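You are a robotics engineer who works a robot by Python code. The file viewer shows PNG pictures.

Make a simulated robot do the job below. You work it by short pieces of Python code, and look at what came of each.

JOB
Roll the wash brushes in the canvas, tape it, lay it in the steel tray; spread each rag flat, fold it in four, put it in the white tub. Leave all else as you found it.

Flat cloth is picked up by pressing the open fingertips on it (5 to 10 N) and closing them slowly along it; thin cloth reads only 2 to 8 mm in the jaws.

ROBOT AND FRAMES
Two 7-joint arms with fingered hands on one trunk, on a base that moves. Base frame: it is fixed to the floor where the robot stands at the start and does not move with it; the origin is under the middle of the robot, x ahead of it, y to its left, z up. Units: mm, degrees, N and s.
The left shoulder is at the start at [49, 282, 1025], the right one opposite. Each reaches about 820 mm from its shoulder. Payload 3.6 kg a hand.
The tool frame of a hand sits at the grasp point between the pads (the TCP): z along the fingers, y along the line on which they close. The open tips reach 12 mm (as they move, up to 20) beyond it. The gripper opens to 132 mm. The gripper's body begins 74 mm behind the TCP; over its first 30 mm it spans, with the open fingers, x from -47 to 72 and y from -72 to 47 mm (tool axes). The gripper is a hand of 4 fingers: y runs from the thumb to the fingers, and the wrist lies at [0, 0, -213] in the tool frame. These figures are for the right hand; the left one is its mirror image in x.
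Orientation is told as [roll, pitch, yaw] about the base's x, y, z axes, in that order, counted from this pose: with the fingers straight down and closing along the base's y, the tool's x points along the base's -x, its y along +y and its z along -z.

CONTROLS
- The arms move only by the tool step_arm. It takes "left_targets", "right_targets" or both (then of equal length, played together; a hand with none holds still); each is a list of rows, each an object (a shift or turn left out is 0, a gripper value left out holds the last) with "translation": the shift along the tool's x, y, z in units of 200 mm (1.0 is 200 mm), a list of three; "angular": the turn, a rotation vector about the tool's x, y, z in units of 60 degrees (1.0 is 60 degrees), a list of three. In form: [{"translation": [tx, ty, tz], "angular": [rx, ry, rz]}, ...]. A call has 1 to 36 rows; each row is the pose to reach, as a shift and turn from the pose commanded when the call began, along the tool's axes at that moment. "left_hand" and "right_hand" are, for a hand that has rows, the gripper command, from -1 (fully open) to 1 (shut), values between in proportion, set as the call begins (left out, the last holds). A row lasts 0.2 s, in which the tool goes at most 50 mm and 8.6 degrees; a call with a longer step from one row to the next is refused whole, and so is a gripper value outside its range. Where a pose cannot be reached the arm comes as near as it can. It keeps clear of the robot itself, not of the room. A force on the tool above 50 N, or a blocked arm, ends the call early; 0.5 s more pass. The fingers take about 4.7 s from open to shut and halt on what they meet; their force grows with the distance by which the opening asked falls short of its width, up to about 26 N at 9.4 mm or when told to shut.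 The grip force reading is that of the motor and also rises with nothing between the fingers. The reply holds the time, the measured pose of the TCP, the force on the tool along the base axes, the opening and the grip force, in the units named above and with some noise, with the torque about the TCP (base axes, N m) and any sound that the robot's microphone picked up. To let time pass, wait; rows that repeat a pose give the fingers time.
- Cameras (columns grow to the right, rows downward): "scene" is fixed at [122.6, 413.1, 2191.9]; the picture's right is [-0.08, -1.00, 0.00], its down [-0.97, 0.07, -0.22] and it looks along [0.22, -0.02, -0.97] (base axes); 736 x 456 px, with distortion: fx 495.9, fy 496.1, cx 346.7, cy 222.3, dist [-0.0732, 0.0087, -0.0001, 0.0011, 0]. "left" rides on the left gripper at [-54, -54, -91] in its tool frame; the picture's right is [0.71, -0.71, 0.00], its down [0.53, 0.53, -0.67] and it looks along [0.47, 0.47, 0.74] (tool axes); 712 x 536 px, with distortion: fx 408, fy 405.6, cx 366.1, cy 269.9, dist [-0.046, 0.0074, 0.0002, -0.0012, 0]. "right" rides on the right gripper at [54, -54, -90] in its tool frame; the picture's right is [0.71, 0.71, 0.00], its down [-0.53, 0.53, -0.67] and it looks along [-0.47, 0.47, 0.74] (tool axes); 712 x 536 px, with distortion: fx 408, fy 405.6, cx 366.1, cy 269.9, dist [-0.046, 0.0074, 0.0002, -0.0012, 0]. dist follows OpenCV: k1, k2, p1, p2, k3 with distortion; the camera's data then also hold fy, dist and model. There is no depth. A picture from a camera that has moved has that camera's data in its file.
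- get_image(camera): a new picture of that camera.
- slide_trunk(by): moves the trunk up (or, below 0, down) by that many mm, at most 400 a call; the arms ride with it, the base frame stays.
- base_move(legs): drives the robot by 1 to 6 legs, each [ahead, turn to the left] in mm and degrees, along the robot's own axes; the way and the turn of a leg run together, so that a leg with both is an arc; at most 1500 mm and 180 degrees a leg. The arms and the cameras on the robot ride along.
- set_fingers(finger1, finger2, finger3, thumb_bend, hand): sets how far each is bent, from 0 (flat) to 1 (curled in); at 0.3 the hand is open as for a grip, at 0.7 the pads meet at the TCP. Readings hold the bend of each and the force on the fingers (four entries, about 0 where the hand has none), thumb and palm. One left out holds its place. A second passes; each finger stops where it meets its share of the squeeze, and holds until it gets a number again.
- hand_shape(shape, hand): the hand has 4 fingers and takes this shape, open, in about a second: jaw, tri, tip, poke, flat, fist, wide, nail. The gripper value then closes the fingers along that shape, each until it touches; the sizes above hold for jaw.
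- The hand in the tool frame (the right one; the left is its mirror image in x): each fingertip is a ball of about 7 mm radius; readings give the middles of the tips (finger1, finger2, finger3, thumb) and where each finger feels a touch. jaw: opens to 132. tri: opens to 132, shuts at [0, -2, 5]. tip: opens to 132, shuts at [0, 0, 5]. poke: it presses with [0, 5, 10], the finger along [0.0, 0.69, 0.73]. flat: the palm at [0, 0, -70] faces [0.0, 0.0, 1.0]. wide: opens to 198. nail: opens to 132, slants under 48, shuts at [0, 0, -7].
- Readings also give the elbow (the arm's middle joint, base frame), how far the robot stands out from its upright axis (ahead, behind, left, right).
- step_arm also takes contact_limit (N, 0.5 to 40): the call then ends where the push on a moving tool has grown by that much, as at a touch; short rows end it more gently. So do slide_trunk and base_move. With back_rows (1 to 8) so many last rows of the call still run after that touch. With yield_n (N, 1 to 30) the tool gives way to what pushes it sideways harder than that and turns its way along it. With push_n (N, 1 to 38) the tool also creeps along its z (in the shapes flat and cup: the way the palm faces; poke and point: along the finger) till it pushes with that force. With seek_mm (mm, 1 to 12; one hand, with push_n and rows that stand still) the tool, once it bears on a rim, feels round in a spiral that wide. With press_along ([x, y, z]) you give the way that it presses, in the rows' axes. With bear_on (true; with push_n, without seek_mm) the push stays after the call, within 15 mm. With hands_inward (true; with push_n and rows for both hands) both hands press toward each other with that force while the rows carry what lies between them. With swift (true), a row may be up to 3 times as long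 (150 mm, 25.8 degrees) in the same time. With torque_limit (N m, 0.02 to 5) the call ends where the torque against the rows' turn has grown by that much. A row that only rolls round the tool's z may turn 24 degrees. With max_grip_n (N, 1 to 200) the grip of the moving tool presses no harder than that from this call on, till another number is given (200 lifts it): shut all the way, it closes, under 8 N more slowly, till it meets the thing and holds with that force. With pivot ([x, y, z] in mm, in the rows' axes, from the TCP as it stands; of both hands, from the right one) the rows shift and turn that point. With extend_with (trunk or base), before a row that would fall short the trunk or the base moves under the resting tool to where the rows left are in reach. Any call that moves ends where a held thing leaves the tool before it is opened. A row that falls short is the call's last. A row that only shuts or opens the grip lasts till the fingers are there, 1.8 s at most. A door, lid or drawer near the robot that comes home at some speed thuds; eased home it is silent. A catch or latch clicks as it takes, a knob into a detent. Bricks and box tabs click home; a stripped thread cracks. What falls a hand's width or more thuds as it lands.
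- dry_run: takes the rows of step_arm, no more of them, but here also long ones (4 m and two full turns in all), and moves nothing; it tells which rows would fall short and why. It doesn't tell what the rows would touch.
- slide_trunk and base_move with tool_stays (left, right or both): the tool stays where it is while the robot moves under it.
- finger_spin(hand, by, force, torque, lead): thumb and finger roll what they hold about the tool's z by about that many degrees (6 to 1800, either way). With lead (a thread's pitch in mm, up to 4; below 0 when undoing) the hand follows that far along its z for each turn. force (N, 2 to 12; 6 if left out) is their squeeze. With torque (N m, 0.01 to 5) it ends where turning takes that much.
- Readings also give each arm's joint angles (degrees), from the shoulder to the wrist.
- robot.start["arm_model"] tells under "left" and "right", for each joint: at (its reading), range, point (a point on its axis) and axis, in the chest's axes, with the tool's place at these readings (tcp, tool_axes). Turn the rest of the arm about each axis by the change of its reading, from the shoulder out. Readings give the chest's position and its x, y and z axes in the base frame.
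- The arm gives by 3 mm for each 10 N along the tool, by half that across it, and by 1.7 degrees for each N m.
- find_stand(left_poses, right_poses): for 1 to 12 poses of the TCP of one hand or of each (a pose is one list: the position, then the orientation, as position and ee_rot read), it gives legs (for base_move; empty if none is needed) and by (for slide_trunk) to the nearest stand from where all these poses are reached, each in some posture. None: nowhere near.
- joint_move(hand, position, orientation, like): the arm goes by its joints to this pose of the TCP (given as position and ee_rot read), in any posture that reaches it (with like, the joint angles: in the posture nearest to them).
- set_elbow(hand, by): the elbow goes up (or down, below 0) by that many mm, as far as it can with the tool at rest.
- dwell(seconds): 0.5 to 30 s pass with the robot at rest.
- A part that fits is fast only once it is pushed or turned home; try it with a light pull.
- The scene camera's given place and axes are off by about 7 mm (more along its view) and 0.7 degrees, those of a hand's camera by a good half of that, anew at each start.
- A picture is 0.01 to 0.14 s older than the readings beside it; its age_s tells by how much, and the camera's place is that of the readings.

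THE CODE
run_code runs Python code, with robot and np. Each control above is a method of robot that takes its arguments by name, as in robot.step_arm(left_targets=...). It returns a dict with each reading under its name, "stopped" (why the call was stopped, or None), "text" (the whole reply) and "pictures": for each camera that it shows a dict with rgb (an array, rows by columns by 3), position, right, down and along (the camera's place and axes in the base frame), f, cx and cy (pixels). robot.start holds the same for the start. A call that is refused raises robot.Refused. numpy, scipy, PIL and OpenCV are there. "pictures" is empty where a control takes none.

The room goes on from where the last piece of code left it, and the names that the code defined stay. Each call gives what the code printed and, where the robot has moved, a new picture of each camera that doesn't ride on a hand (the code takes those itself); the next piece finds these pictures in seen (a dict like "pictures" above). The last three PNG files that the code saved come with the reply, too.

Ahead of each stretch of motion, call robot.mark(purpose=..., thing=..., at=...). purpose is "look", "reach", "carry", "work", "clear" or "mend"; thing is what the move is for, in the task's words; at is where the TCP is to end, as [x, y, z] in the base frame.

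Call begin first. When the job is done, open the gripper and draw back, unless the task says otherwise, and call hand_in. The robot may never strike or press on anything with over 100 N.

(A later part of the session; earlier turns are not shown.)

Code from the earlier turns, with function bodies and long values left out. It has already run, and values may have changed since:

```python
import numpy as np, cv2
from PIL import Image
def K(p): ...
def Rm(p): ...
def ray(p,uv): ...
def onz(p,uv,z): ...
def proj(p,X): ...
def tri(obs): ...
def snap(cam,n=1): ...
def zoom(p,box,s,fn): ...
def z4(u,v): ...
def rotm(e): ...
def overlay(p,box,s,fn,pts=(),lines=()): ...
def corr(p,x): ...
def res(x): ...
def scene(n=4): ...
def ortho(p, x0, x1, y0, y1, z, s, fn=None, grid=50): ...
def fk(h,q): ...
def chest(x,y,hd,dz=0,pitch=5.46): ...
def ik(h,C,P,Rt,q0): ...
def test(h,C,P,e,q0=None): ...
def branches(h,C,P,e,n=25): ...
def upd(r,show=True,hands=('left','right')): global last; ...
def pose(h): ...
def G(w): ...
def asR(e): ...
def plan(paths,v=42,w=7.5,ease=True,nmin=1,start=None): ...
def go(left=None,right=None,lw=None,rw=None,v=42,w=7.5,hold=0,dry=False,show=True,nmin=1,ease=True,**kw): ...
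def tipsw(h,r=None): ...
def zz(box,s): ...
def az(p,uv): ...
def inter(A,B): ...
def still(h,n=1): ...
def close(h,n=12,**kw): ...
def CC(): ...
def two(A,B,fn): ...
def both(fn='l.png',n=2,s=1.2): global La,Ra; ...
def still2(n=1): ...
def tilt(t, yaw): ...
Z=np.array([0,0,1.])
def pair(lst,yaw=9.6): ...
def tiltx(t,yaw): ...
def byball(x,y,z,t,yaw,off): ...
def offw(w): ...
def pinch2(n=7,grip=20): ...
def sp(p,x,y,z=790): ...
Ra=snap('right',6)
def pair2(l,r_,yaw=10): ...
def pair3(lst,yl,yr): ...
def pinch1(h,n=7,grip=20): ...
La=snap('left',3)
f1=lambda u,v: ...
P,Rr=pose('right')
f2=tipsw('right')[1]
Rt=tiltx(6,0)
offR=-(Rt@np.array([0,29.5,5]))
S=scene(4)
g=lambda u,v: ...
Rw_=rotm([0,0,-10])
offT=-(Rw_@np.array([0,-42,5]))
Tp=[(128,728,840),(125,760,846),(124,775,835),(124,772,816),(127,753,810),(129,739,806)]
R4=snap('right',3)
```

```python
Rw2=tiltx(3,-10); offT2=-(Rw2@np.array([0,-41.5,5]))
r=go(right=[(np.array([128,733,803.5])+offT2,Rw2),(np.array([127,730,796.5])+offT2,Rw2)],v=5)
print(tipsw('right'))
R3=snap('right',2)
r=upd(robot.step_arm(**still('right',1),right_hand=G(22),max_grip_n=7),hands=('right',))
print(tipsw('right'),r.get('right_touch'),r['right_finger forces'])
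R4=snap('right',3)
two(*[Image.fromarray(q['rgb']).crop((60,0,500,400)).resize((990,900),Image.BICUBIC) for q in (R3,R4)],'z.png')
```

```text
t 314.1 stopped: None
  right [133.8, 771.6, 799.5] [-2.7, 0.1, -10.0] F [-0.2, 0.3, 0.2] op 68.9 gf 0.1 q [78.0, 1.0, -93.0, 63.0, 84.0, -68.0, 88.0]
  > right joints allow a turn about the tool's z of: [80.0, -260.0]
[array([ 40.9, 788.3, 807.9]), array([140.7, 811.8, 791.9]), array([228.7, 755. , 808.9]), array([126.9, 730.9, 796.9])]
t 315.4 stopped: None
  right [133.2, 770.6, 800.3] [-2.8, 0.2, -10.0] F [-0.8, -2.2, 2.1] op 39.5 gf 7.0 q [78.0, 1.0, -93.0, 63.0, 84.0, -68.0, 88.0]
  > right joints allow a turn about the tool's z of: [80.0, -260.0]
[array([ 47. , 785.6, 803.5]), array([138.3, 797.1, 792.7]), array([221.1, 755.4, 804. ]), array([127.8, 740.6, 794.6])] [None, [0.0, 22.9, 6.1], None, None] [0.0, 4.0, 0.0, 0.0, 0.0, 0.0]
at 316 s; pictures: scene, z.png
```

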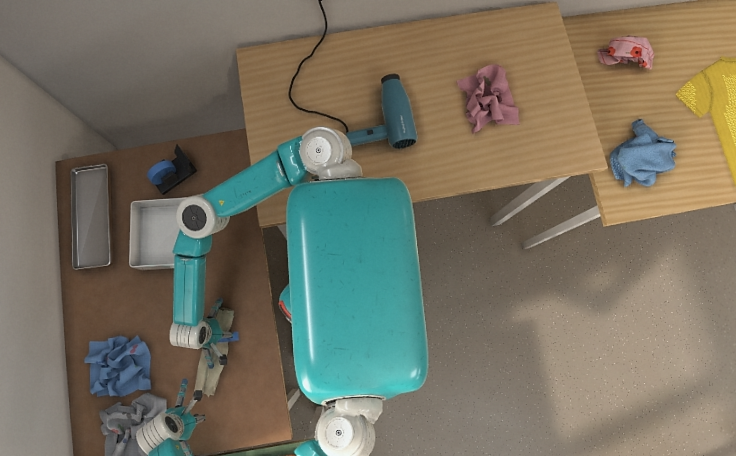

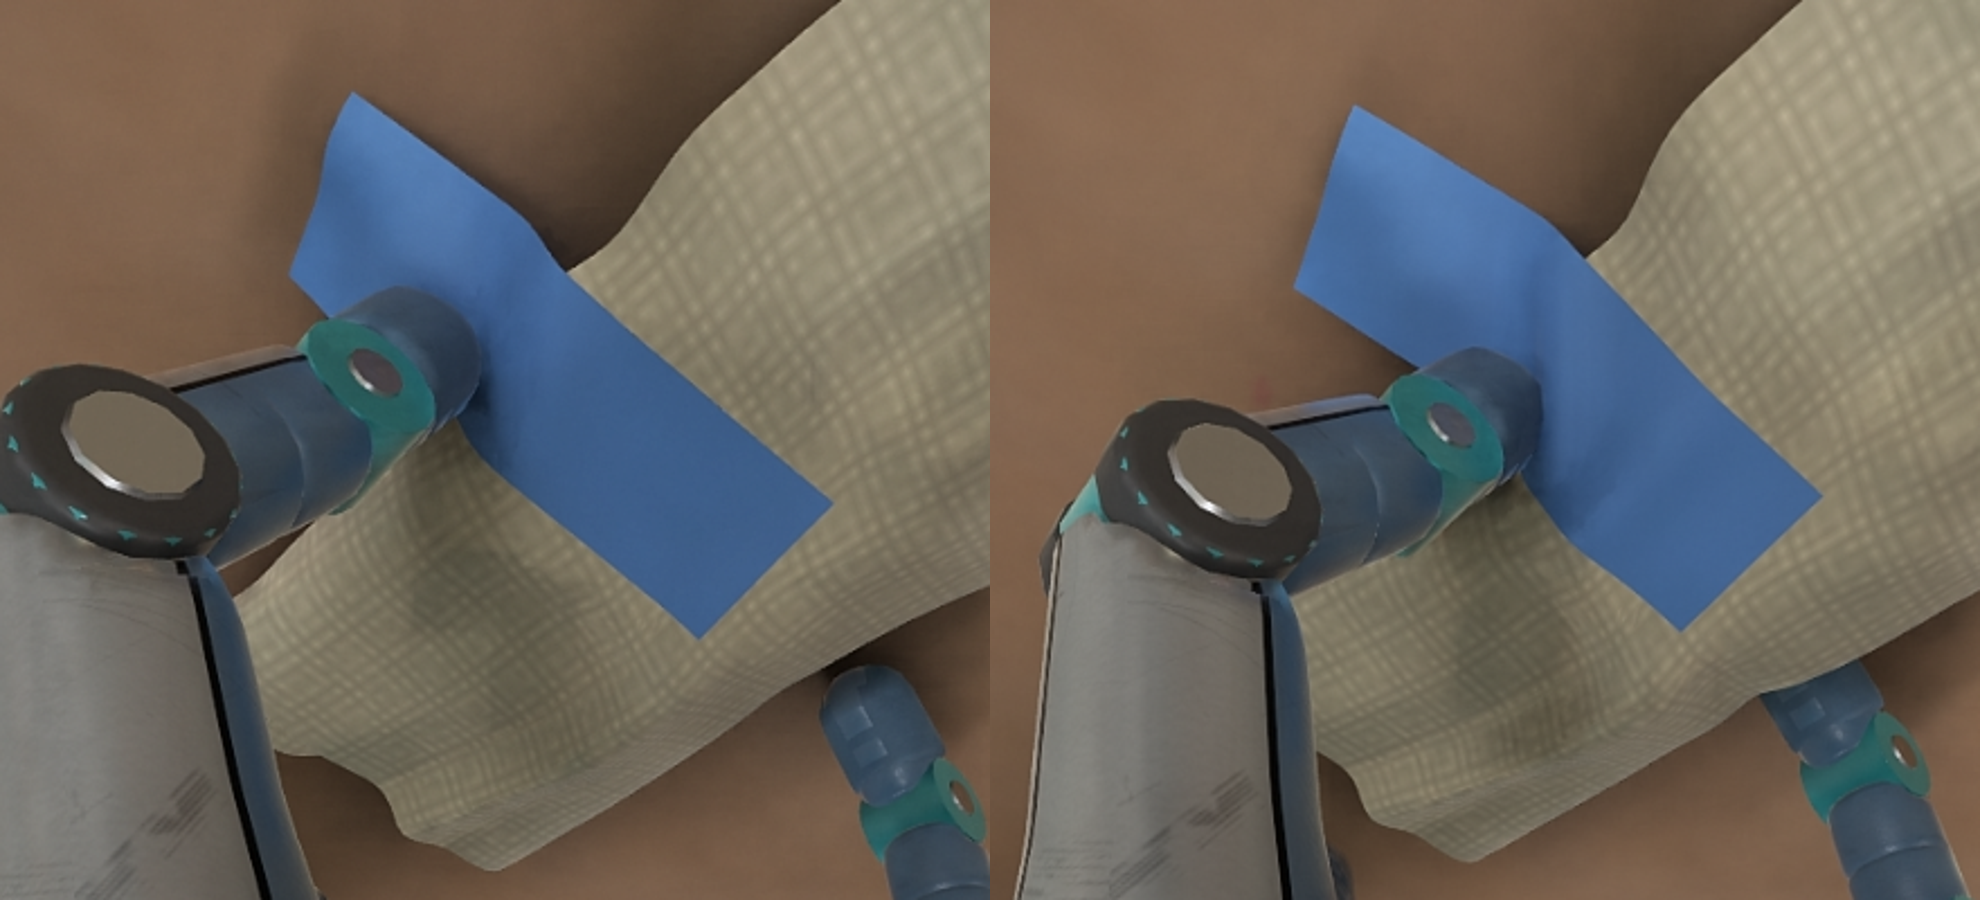

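```python
robot.mark(purpose='mend',thing='canvas roll: let go to turn it once more onto the tape',at=[200,725,850])
r=upd(robot.step_arm(**still('right',1),right_hand=G(56)),hands=('right',))
P,Rr=pose('right')
PLn,RLn=pose('left')
r=go(left=[(PLn+[5,-5,0],RLn),([-40,775,850],[3,-2,-8])],right=[(P+[0,-1,30],None),([215,715,850],[6,2,-10])],v=22)
both('l.png')
S=scene(4); ortho(S,-100,300,620,900,792,3,'s.png',grid=20)
```

```text
t 316.7 stopped: None
  right [134.2, 771.8, 799.4] [-2.7, 0.1, -10.0] F [0.0, 0.1, 0.0] op 57.0 gf 0.1 q [77.0, 1.0, -93.0, 63.0, 84.0, -68.0, 88.0]
  > right joints allow a turn about the tool's z of: [80.0, -260.0]
t 318.6 stopped: None
  left [-39.3, 774.5, 850.3] [3.2, -1.8, -8.1] F [0.2, 0.2, -0.1] op 21.3 gf 0.0 q [76.0, 59.0, -101.0, 114.0, -106.0, 56.0, -113.0]
  right [215.4, 714.7, 850.1] [5.6, 1.8, -9.9] F [0.1, 0.2, -0.1] op 56.7 gf 0.1 q [83.0, 20.0, -98.0, 105.0, 70.0, -69.0, 117.0]
  > left joints allow a turn about the tool's z of: [60.0, -320.0]
  > right joints allow a turn about the tool's z of: [90.0, -290.0]
at 319 s; pictures: scene, l.png, s.png
```

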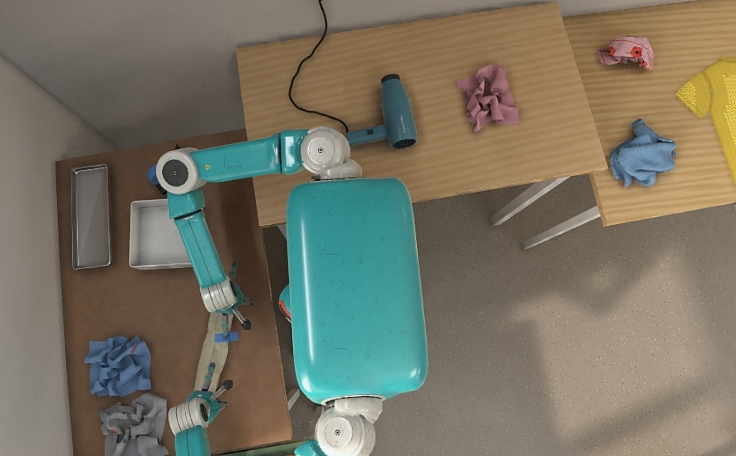

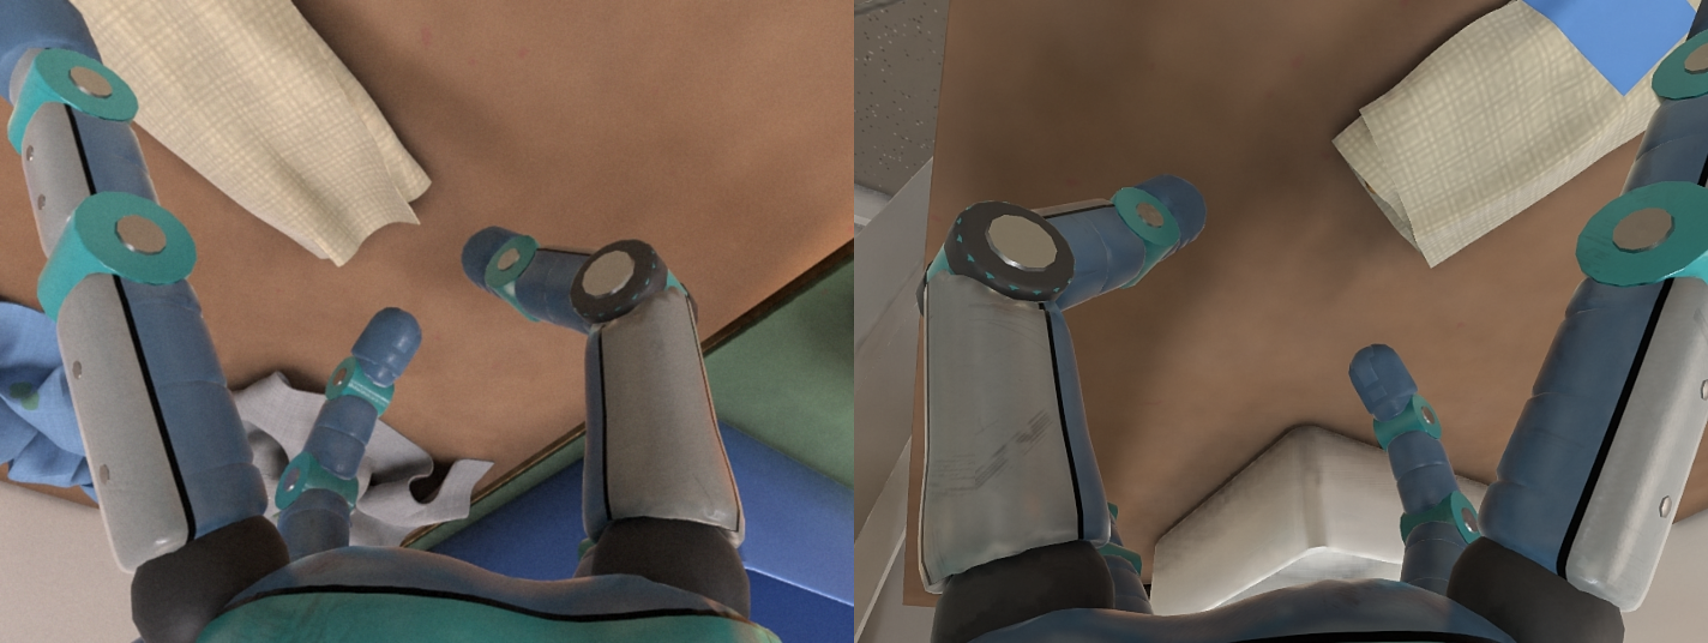

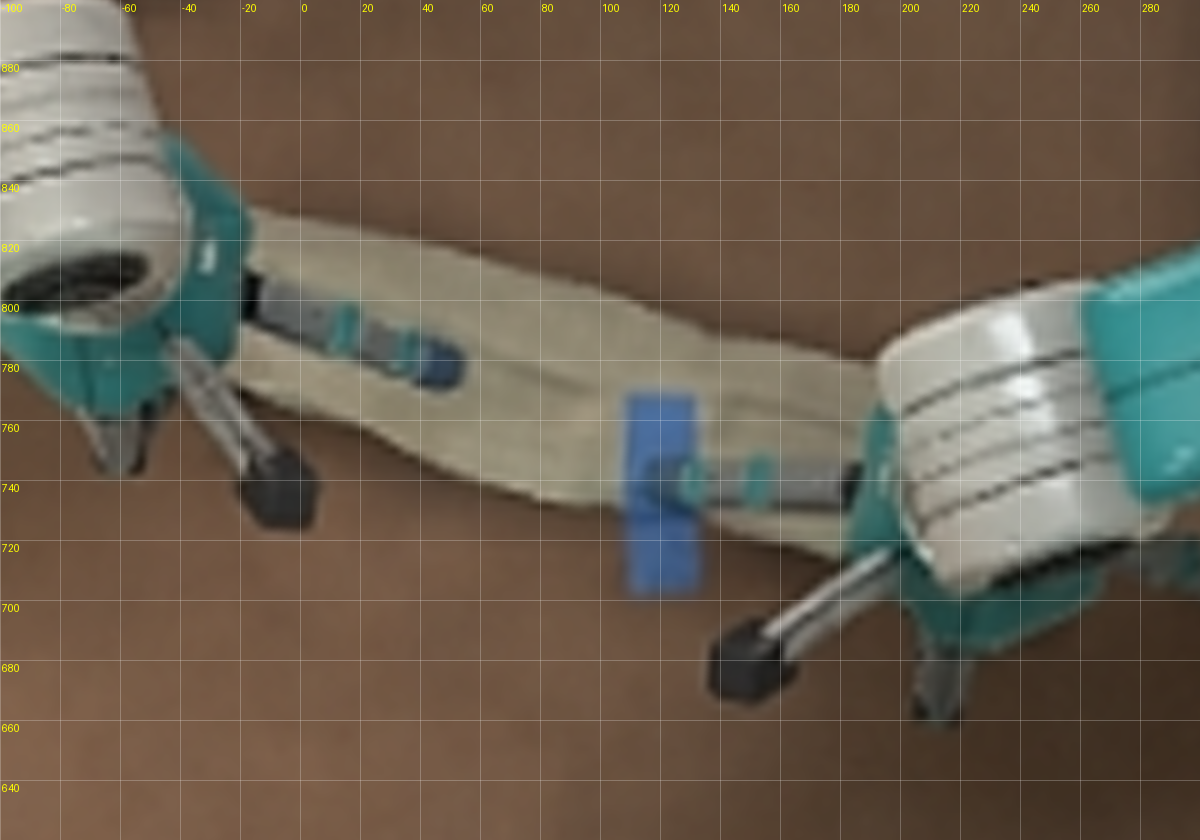

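```python
two(ortho(La,-60,80,730,860,790,6,grid=10),ortho(Ra,100,240,680,810,792,6,grid=10),'o.png')
two(Image.fromarray(La['rgb']).crop((150,0,400,250)).resize((900,900),Image.BICUBIC),Image.fromarray(Ra['rgb']).crop((380,0,630,250)).resize((900,900),Image.BICUBIC),'z.png')
L1,R1=La,Ra
```

```text
at 319 s; pictures: o.png, z.png
```

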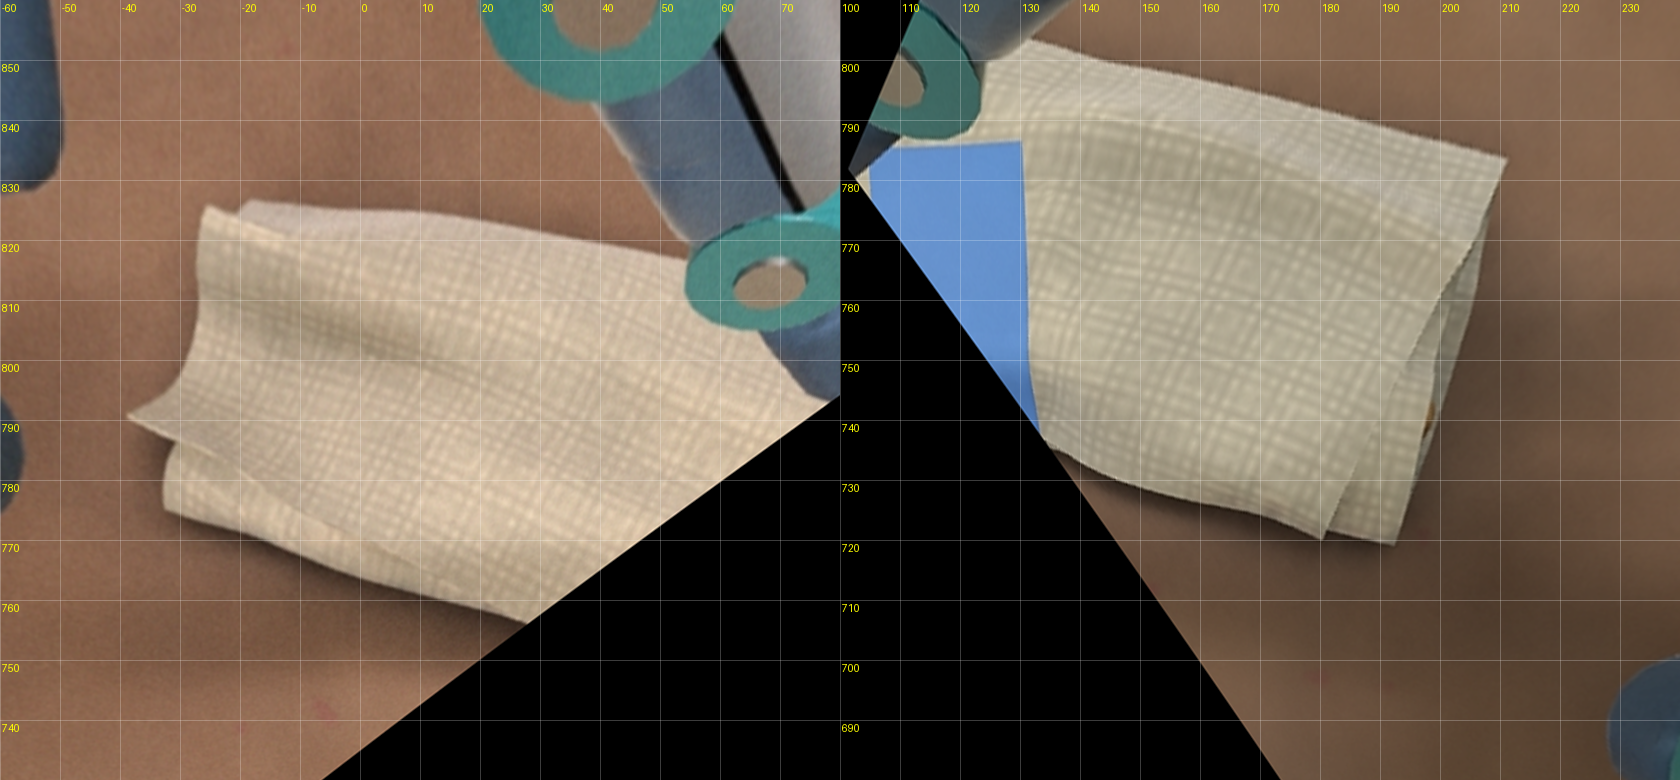

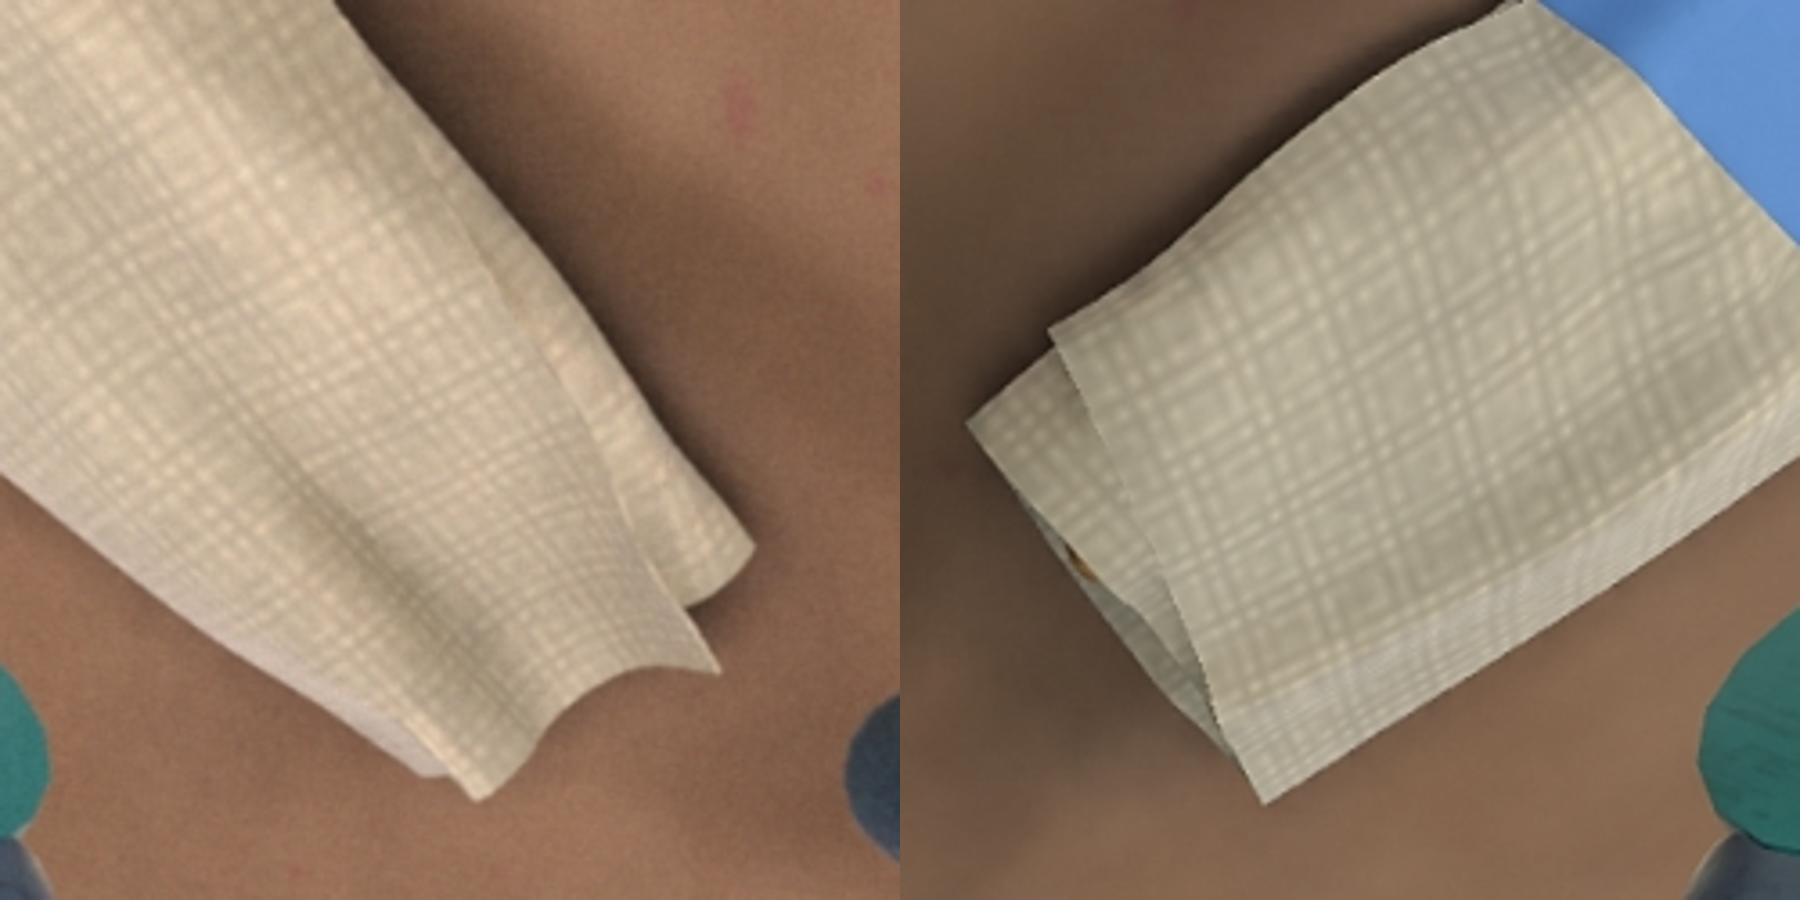

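```python
robot.mark(purpose='reach',thing='canvas roll: rear edge at both ends',at=[-12,775,796])
r=go(left=[([-15,775,830],[4,-3,-7]),([-12.5,775,812],[4,-3,-7])],right=[([183,727,835],[12,3,-7]),([177.5,726,817],[14,3,-7])],lw=28,rw=28,v=12,hold=2)
both('l.png')
two(ortho(La,-60,80,730,860,790,6,grid=10),ortho(Ra,100,240,680,810,792,6,grid=10),'o.png')
print(tipsw('left'));print(tipsw('right'))
```

```text
t 320.5 stopped: None
  left [-13.2, 774.8, 811.7] [4.0, -3.3, -7.2] F [-0.4, 0.3, 0.4] op 28.7 gf 0.1 q [73.0, 53.0, -102.0, 109.0, -111.0, 53.0, -109.0]
  right [177.1, 726.5, 817.6] [14.2, 3.3, -6.9] F [0.4, 0.4, -0.2] op 27.6 gf 0.0 q [82.0, 11.0, -102.0, 98.0, 59.0, -68.0, 121.0]
  > left joints allow a turn about the tool's z of: [80.0, -330.0]
  > right joints allow a turn about the tool's z of: [100.0, -140.0]
[array([ 77.1, 762.1, 823.2]), array([-10.6, 796. , 808.1]), array([-108.6,  785.7,  815.3]), array([-15.6, 754.3, 804.7])]
[array([ 82.3, 735.3, 833.2]), array([178.8, 746.8, 817.1]), array([272.3, 712.9, 822.4]), array([173.9, 708.6, 808.2])]
at 320 s; pictures: scene, l.png, o.png
```

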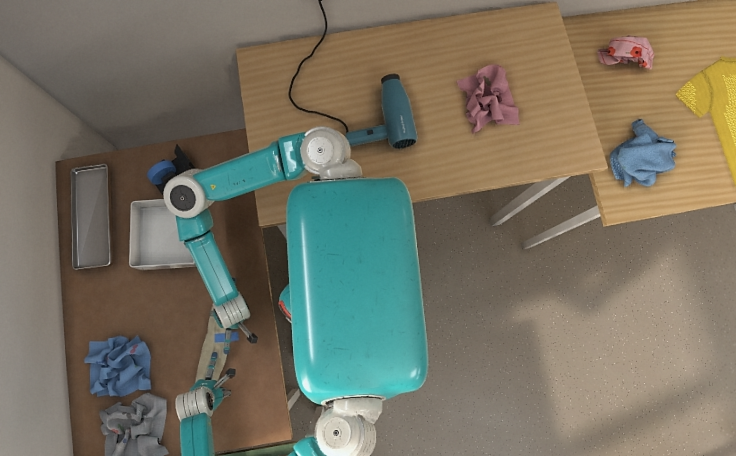

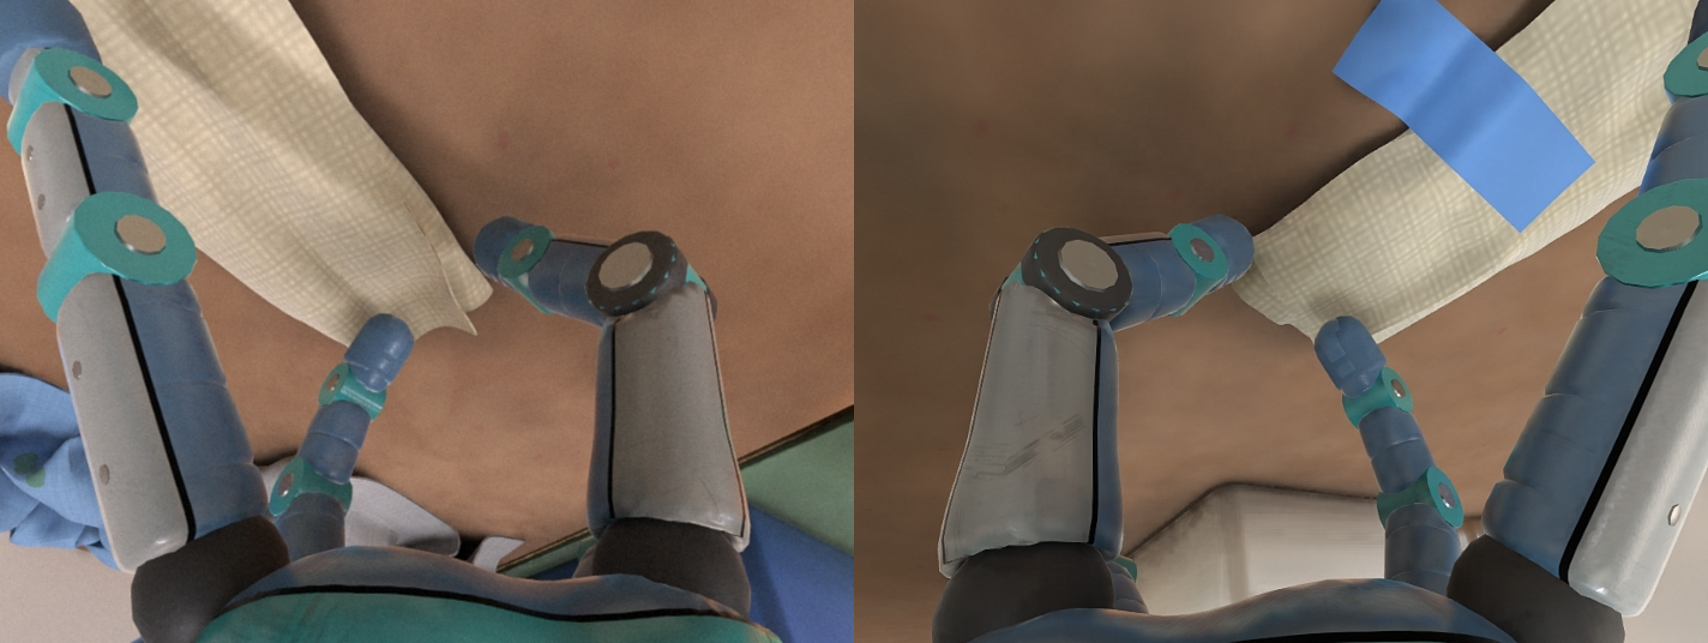

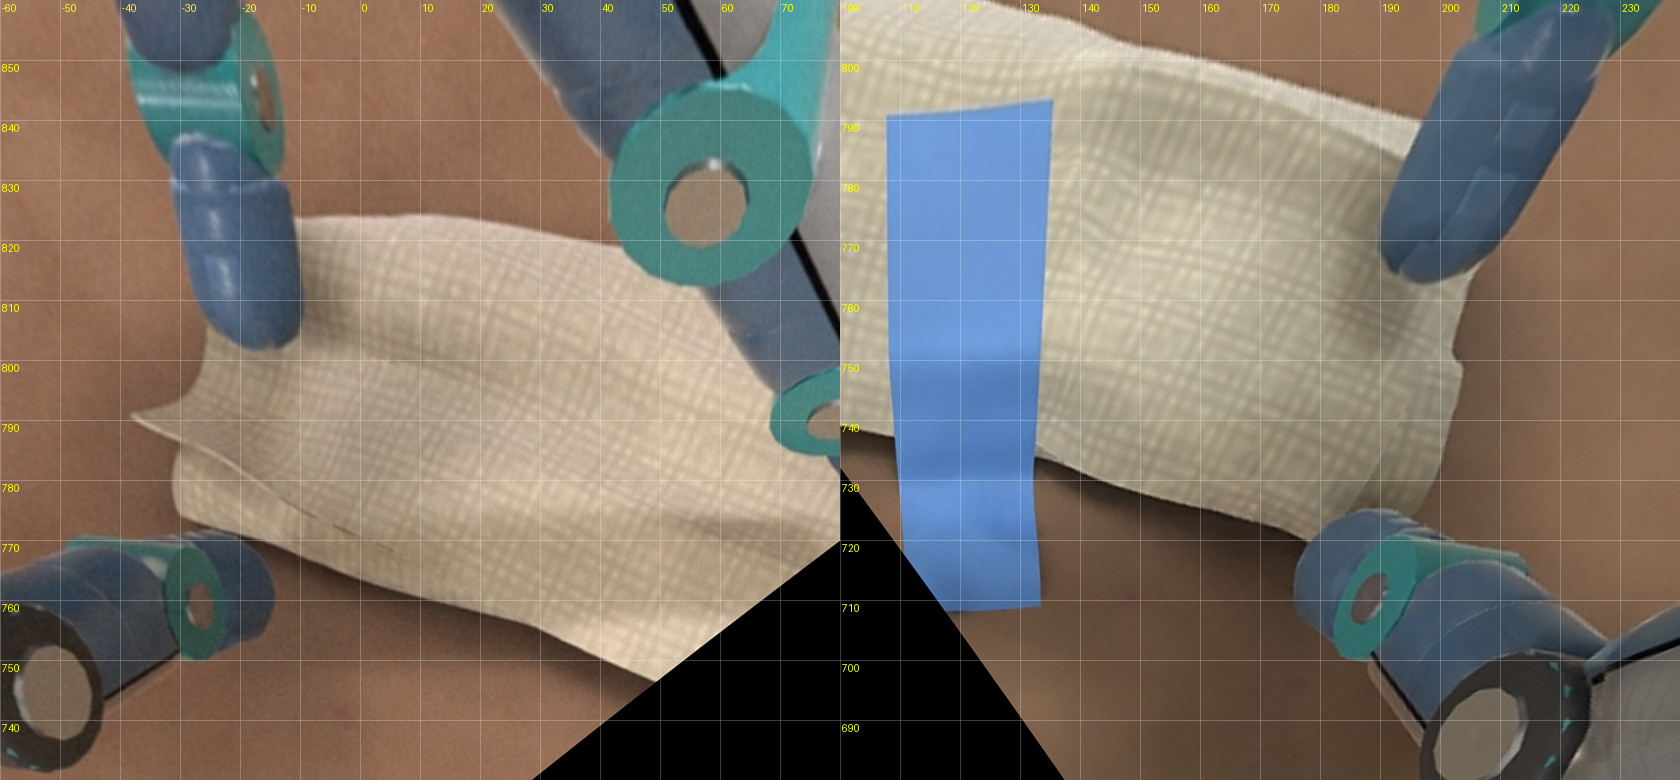

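```python
r=go(left=[([-12.5,776,795],[4,-3,-7])],right=[([177.5,727,801],[14,3,-7])],v=6)
print(tipsw('left'));print(tipsw('right'))
r=pinch2()
print(tipsw('left'));print(tipsw('right'))
both('l.png')
two(Image.fromarray(La['rgb']).crop((200,80,520,380)).resize((960,900),Image.BICUBIC),Image.fromarray(Ra['rgb']).crop((200,80,520,380)).resize((960,900),Image.BICUBIC),'z.png')
```

```text
t 322.2 stopped: None
  left [-12.6, 776.5, 795.4] [4.0, -2.8, -6.7] F [-0.3, -0.6, 0.1] op 28.7 gf 0.0 q [72.0, 51.0, -102.0, 106.0, -112.0, 52.0, -108.0]
  right [177.3, 727.3, 803.7] [14.5, 3.0, -6.8] F [0.9, -0.2, 7.1] op 27.6 gf 0.1 q [80.0, 10.0, -103.0, 96.0, 58.0, -68.0, 121.0]
  > left joints allow a turn about the tool's z of: [90.0, -330.0]
  > right joints allow a turn about the tool's z of: [100.0, -130.0]
[array([ 77.9, 764.6, 806.1]), array([-10.2, 797.8, 791.8]), array([-108. ,  786.6,  799.9]), array([-14.9, 756. , 788.4])]
[array([ 82.4, 735.9, 818.7]), array([179. , 747.6, 803.3]), array([272.5, 713.8, 809. ]), array([174.2, 709.5, 794.2])]
t 325.7 stopped: None
  left [-11.0, 778.4, 795.3] [4.3, -3.1, -6.7] F [0.4, 0.3, 7.0] op 0.0 gf 20.2 q [71.0, 51.0, -102.0, 106.0, -112.0, 52.0, -108.0]
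  right [177.1, 728.3, 801.7] [14.6, 3.0, -6.9] F [0.6, 0.6, 5.7] op 10.1 gf 19.4 q [80.0, 10.0, -103.0, 95.0, 58.0, -67.0, 120.0]
  > left joints allow a turn about the tool's z of: [90.0, -330.0]
  > right joints allow a turn about the tool's z of: [100.0, -130.0]
[array([ 71.6, 768.9, 799.4]), array([ -9.8, 784.3, 787.4]), array([-94.7, 788.3, 791.2]), array([-11. , 770.6, 787.4])]
[array([ 98.9, 738.1, 804. ]), array([179.6, 743.3, 802.5]), array([254.9, 718.4, 795.7]), array([176.9, 729.5, 799. ])]
at 326 s; pictures: scene, l.png, z.png
```

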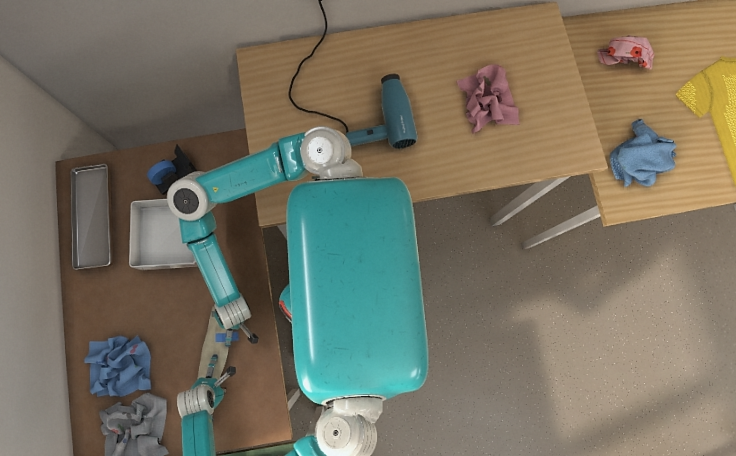

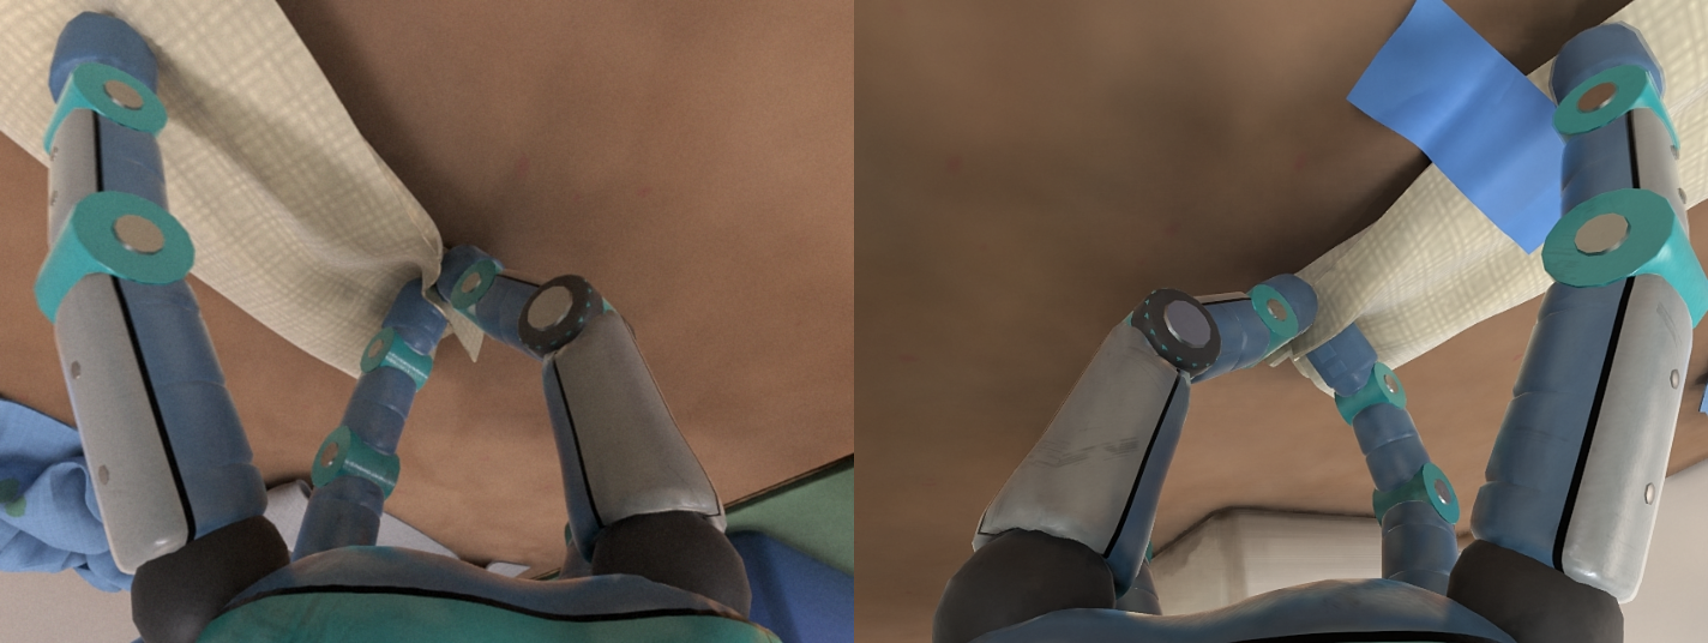

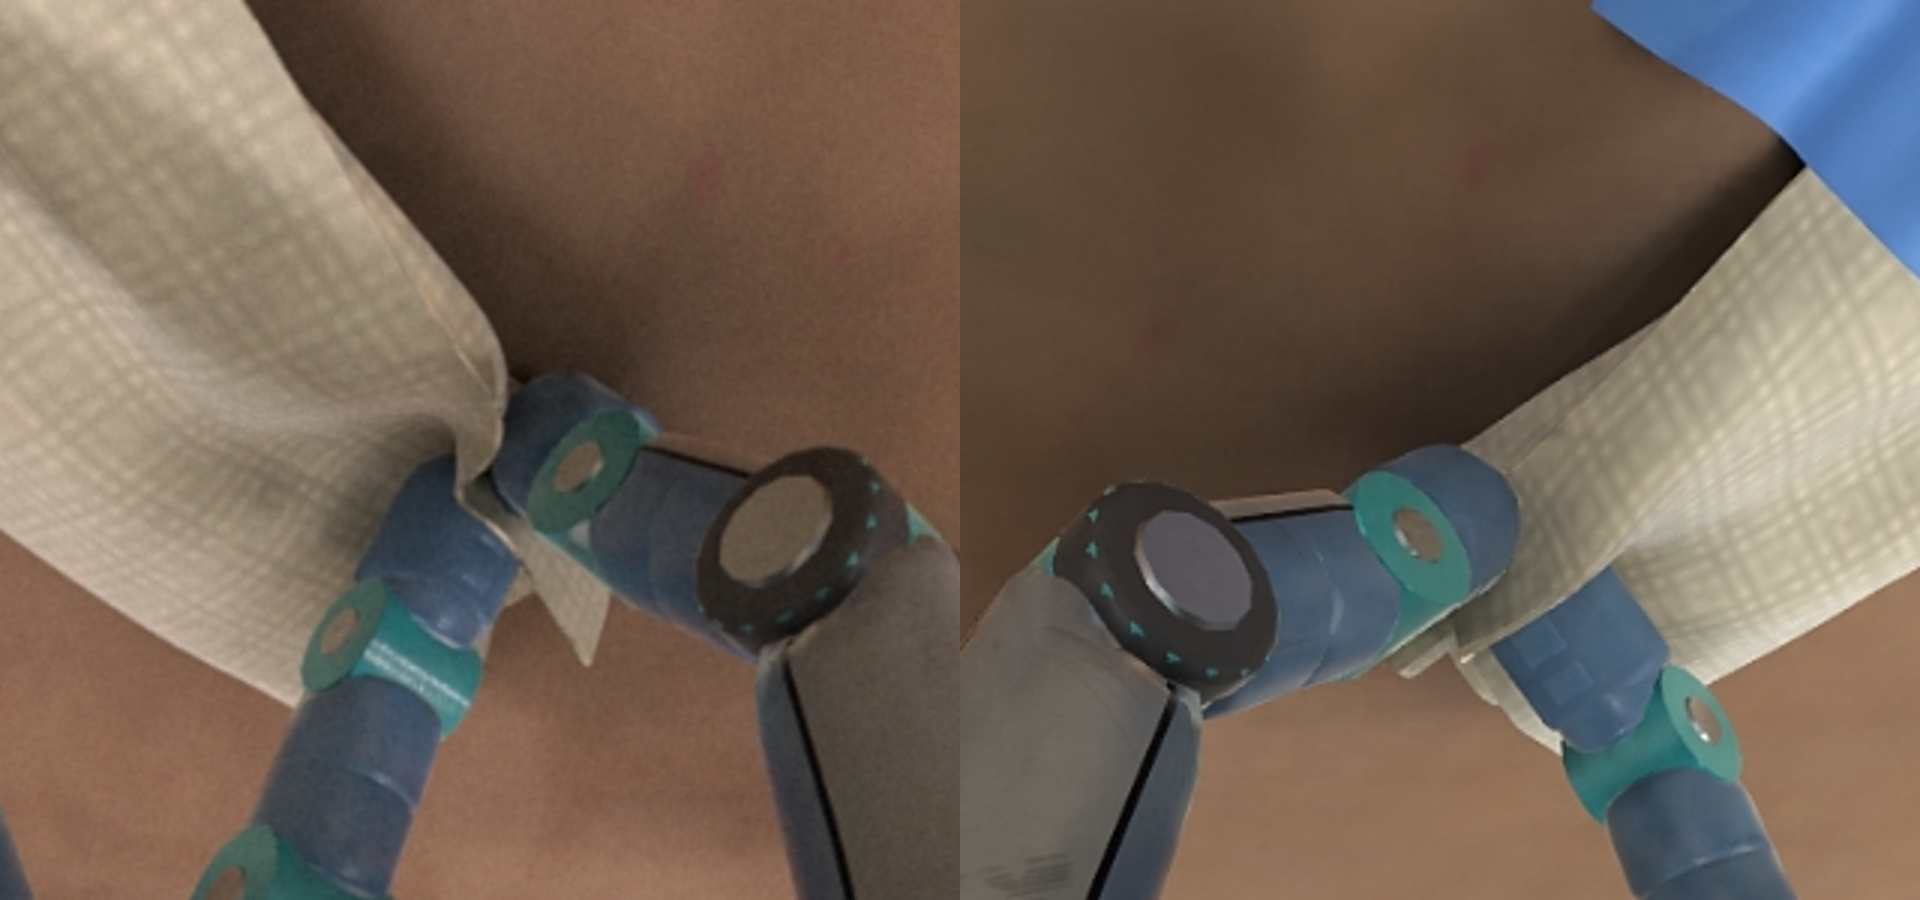

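```python
robot.mark(purpose='work',thing='canvas roll: turn it over onto the tape',at=[12,868,800])
nn=np.array([0.259,0.966,0]); PL0=np.array([-11,778.4,793.]); PR0=np.array([177.1,728.3,799.])
r=go(left=[(PL0+nn*4+Z*20,[4,-2,-7]),(PL0+nn*18+Z*35,[2,-1,-7]),(PL0+nn*40+Z*41,[0,-1,-7])],right=[(PR0+nn*4+Z*20,[12,2,-7]),(PR0+nn*20+Z*37,[8,1,-7]),(PR0+nn*46+Z*44,[4,1,-7])],v=9)
both('l.png')
S=scene(4); ortho(S,-100,300,620,900,792,3,'s.png',grid=20)
```

```text
t 328.7 stopped: None
  left [-1.4, 816.1, 830.3] [-0.1, -1.1, -7.1] F [1.7, -1.4, 0.1] op 0.0 gf 19.8 q [76.0, 48.0, -99.0, 98.0, -98.0, 59.0, -119.0]
  right [189.7, 772.7, 839.7] [3.5, 0.8, -7.1] F [-1.1, -0.3, -0.9] op 8.8 gf 20.3 q [82.0, 15.0, -95.0, 87.0, 77.0, -68.0, 98.0]
  > left joints allow a turn about the tool's z of: [50.0, -330.0]
  > right joints allow a turn about the tool's z of: [110.0, -270.0]
at 329 s; pictures: scene, l.png, s.png
```

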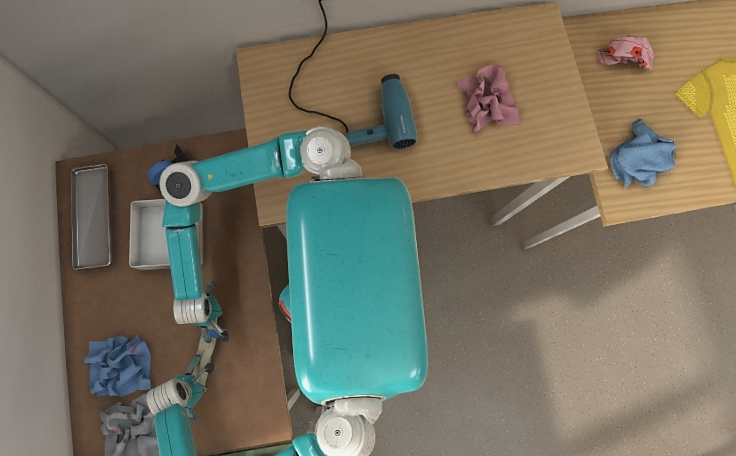

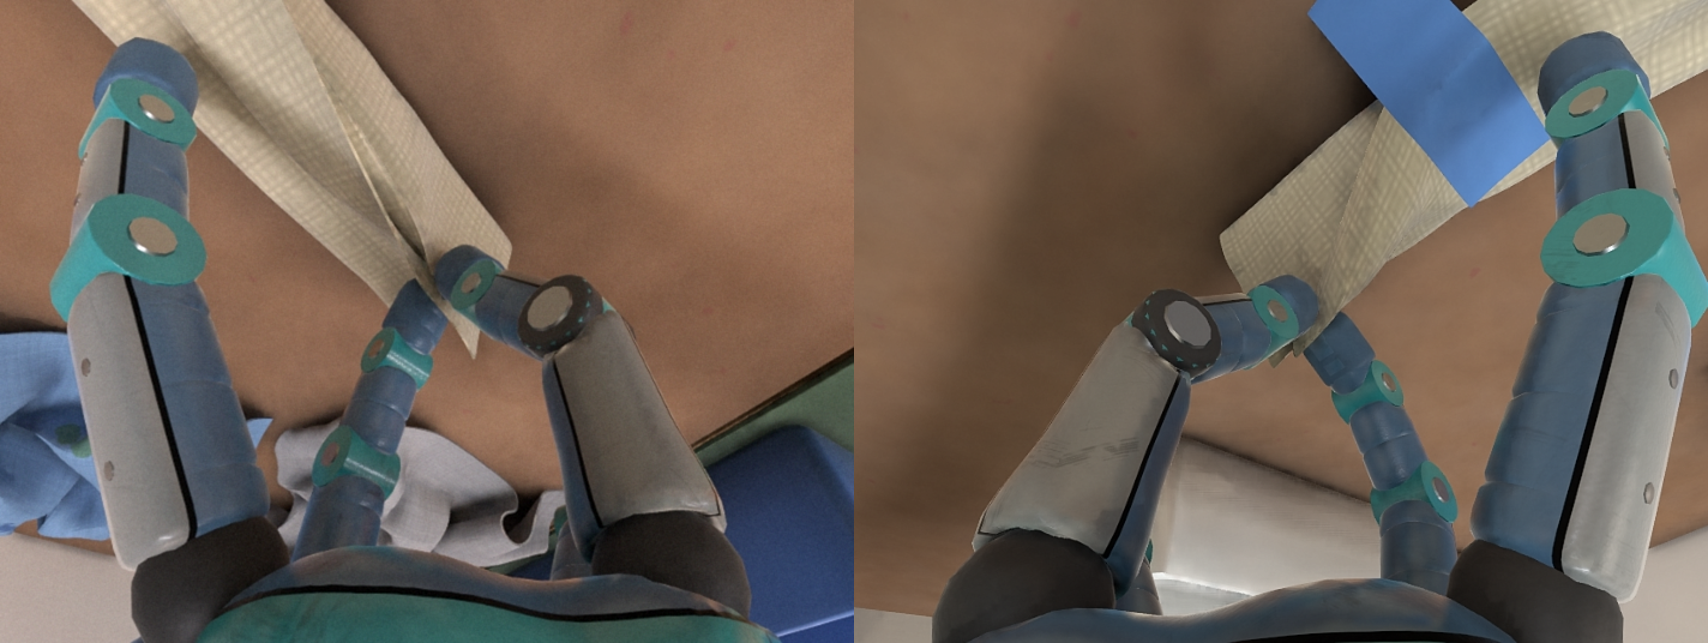

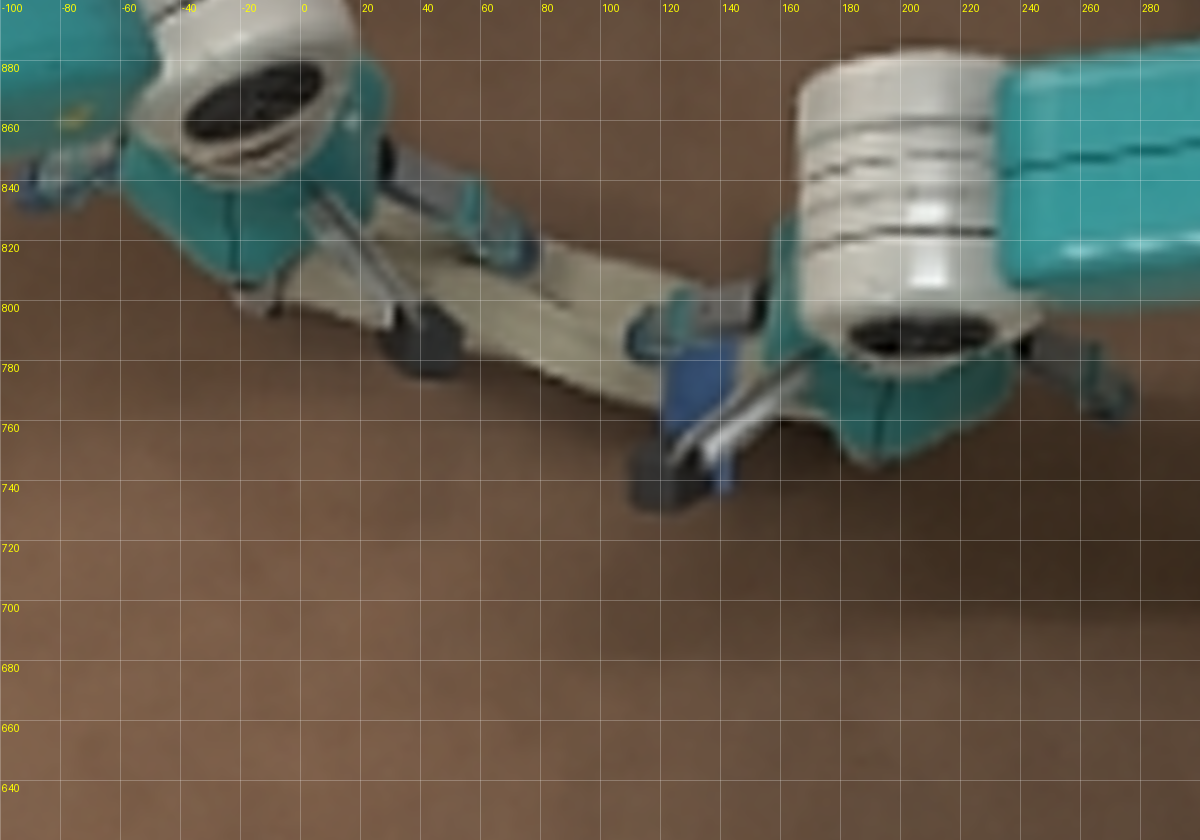

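```python
r=go(left=[(PL0+nn*62+Z*36,[-2,-1,-7]),(PL0+nn*80+Z*23,[-4,-1,-7]),(PL0+nn*88+Z*9,[-4,-1,-7])],right=[(PR0+nn*72+Z*40,[0,1,-7]),(PR0+nn*93+Z*26,[-3,1,-7]),(PR0+nn*103+Z*10,[-4,1,-7])],v=10)
both('l.png')
S=scene(4); ortho(S,-100,300,660,940,795,3,'s.png',grid=20)
```

```text
t 330.6 stopped: None
  left [11.4, 863.1, 801.5] [-4.2, -0.9, -7.1] F [1.3, -0.9, 0.7] op 0.0 gf 19.3 q [74.0, 37.0, -97.0, 76.0, -88.0, 62.0, -134.0]
  right [203.2, 827.9, 809.9] [-4.2, 1.2, -7.1] F [-1.4, 0.3, 1.9] op 9.1 gf 20.3 q [77.0, 12.0, -92.0, 64.0, 89.0, -67.0, 74.0]
  > left joints allow a turn about the tool's z of: [30.0, -310.0]
  > right joints allow a turn about the tool's z of: [100.0, -240.0]
at 332 s; pictures: scene, l.png, s.png
```

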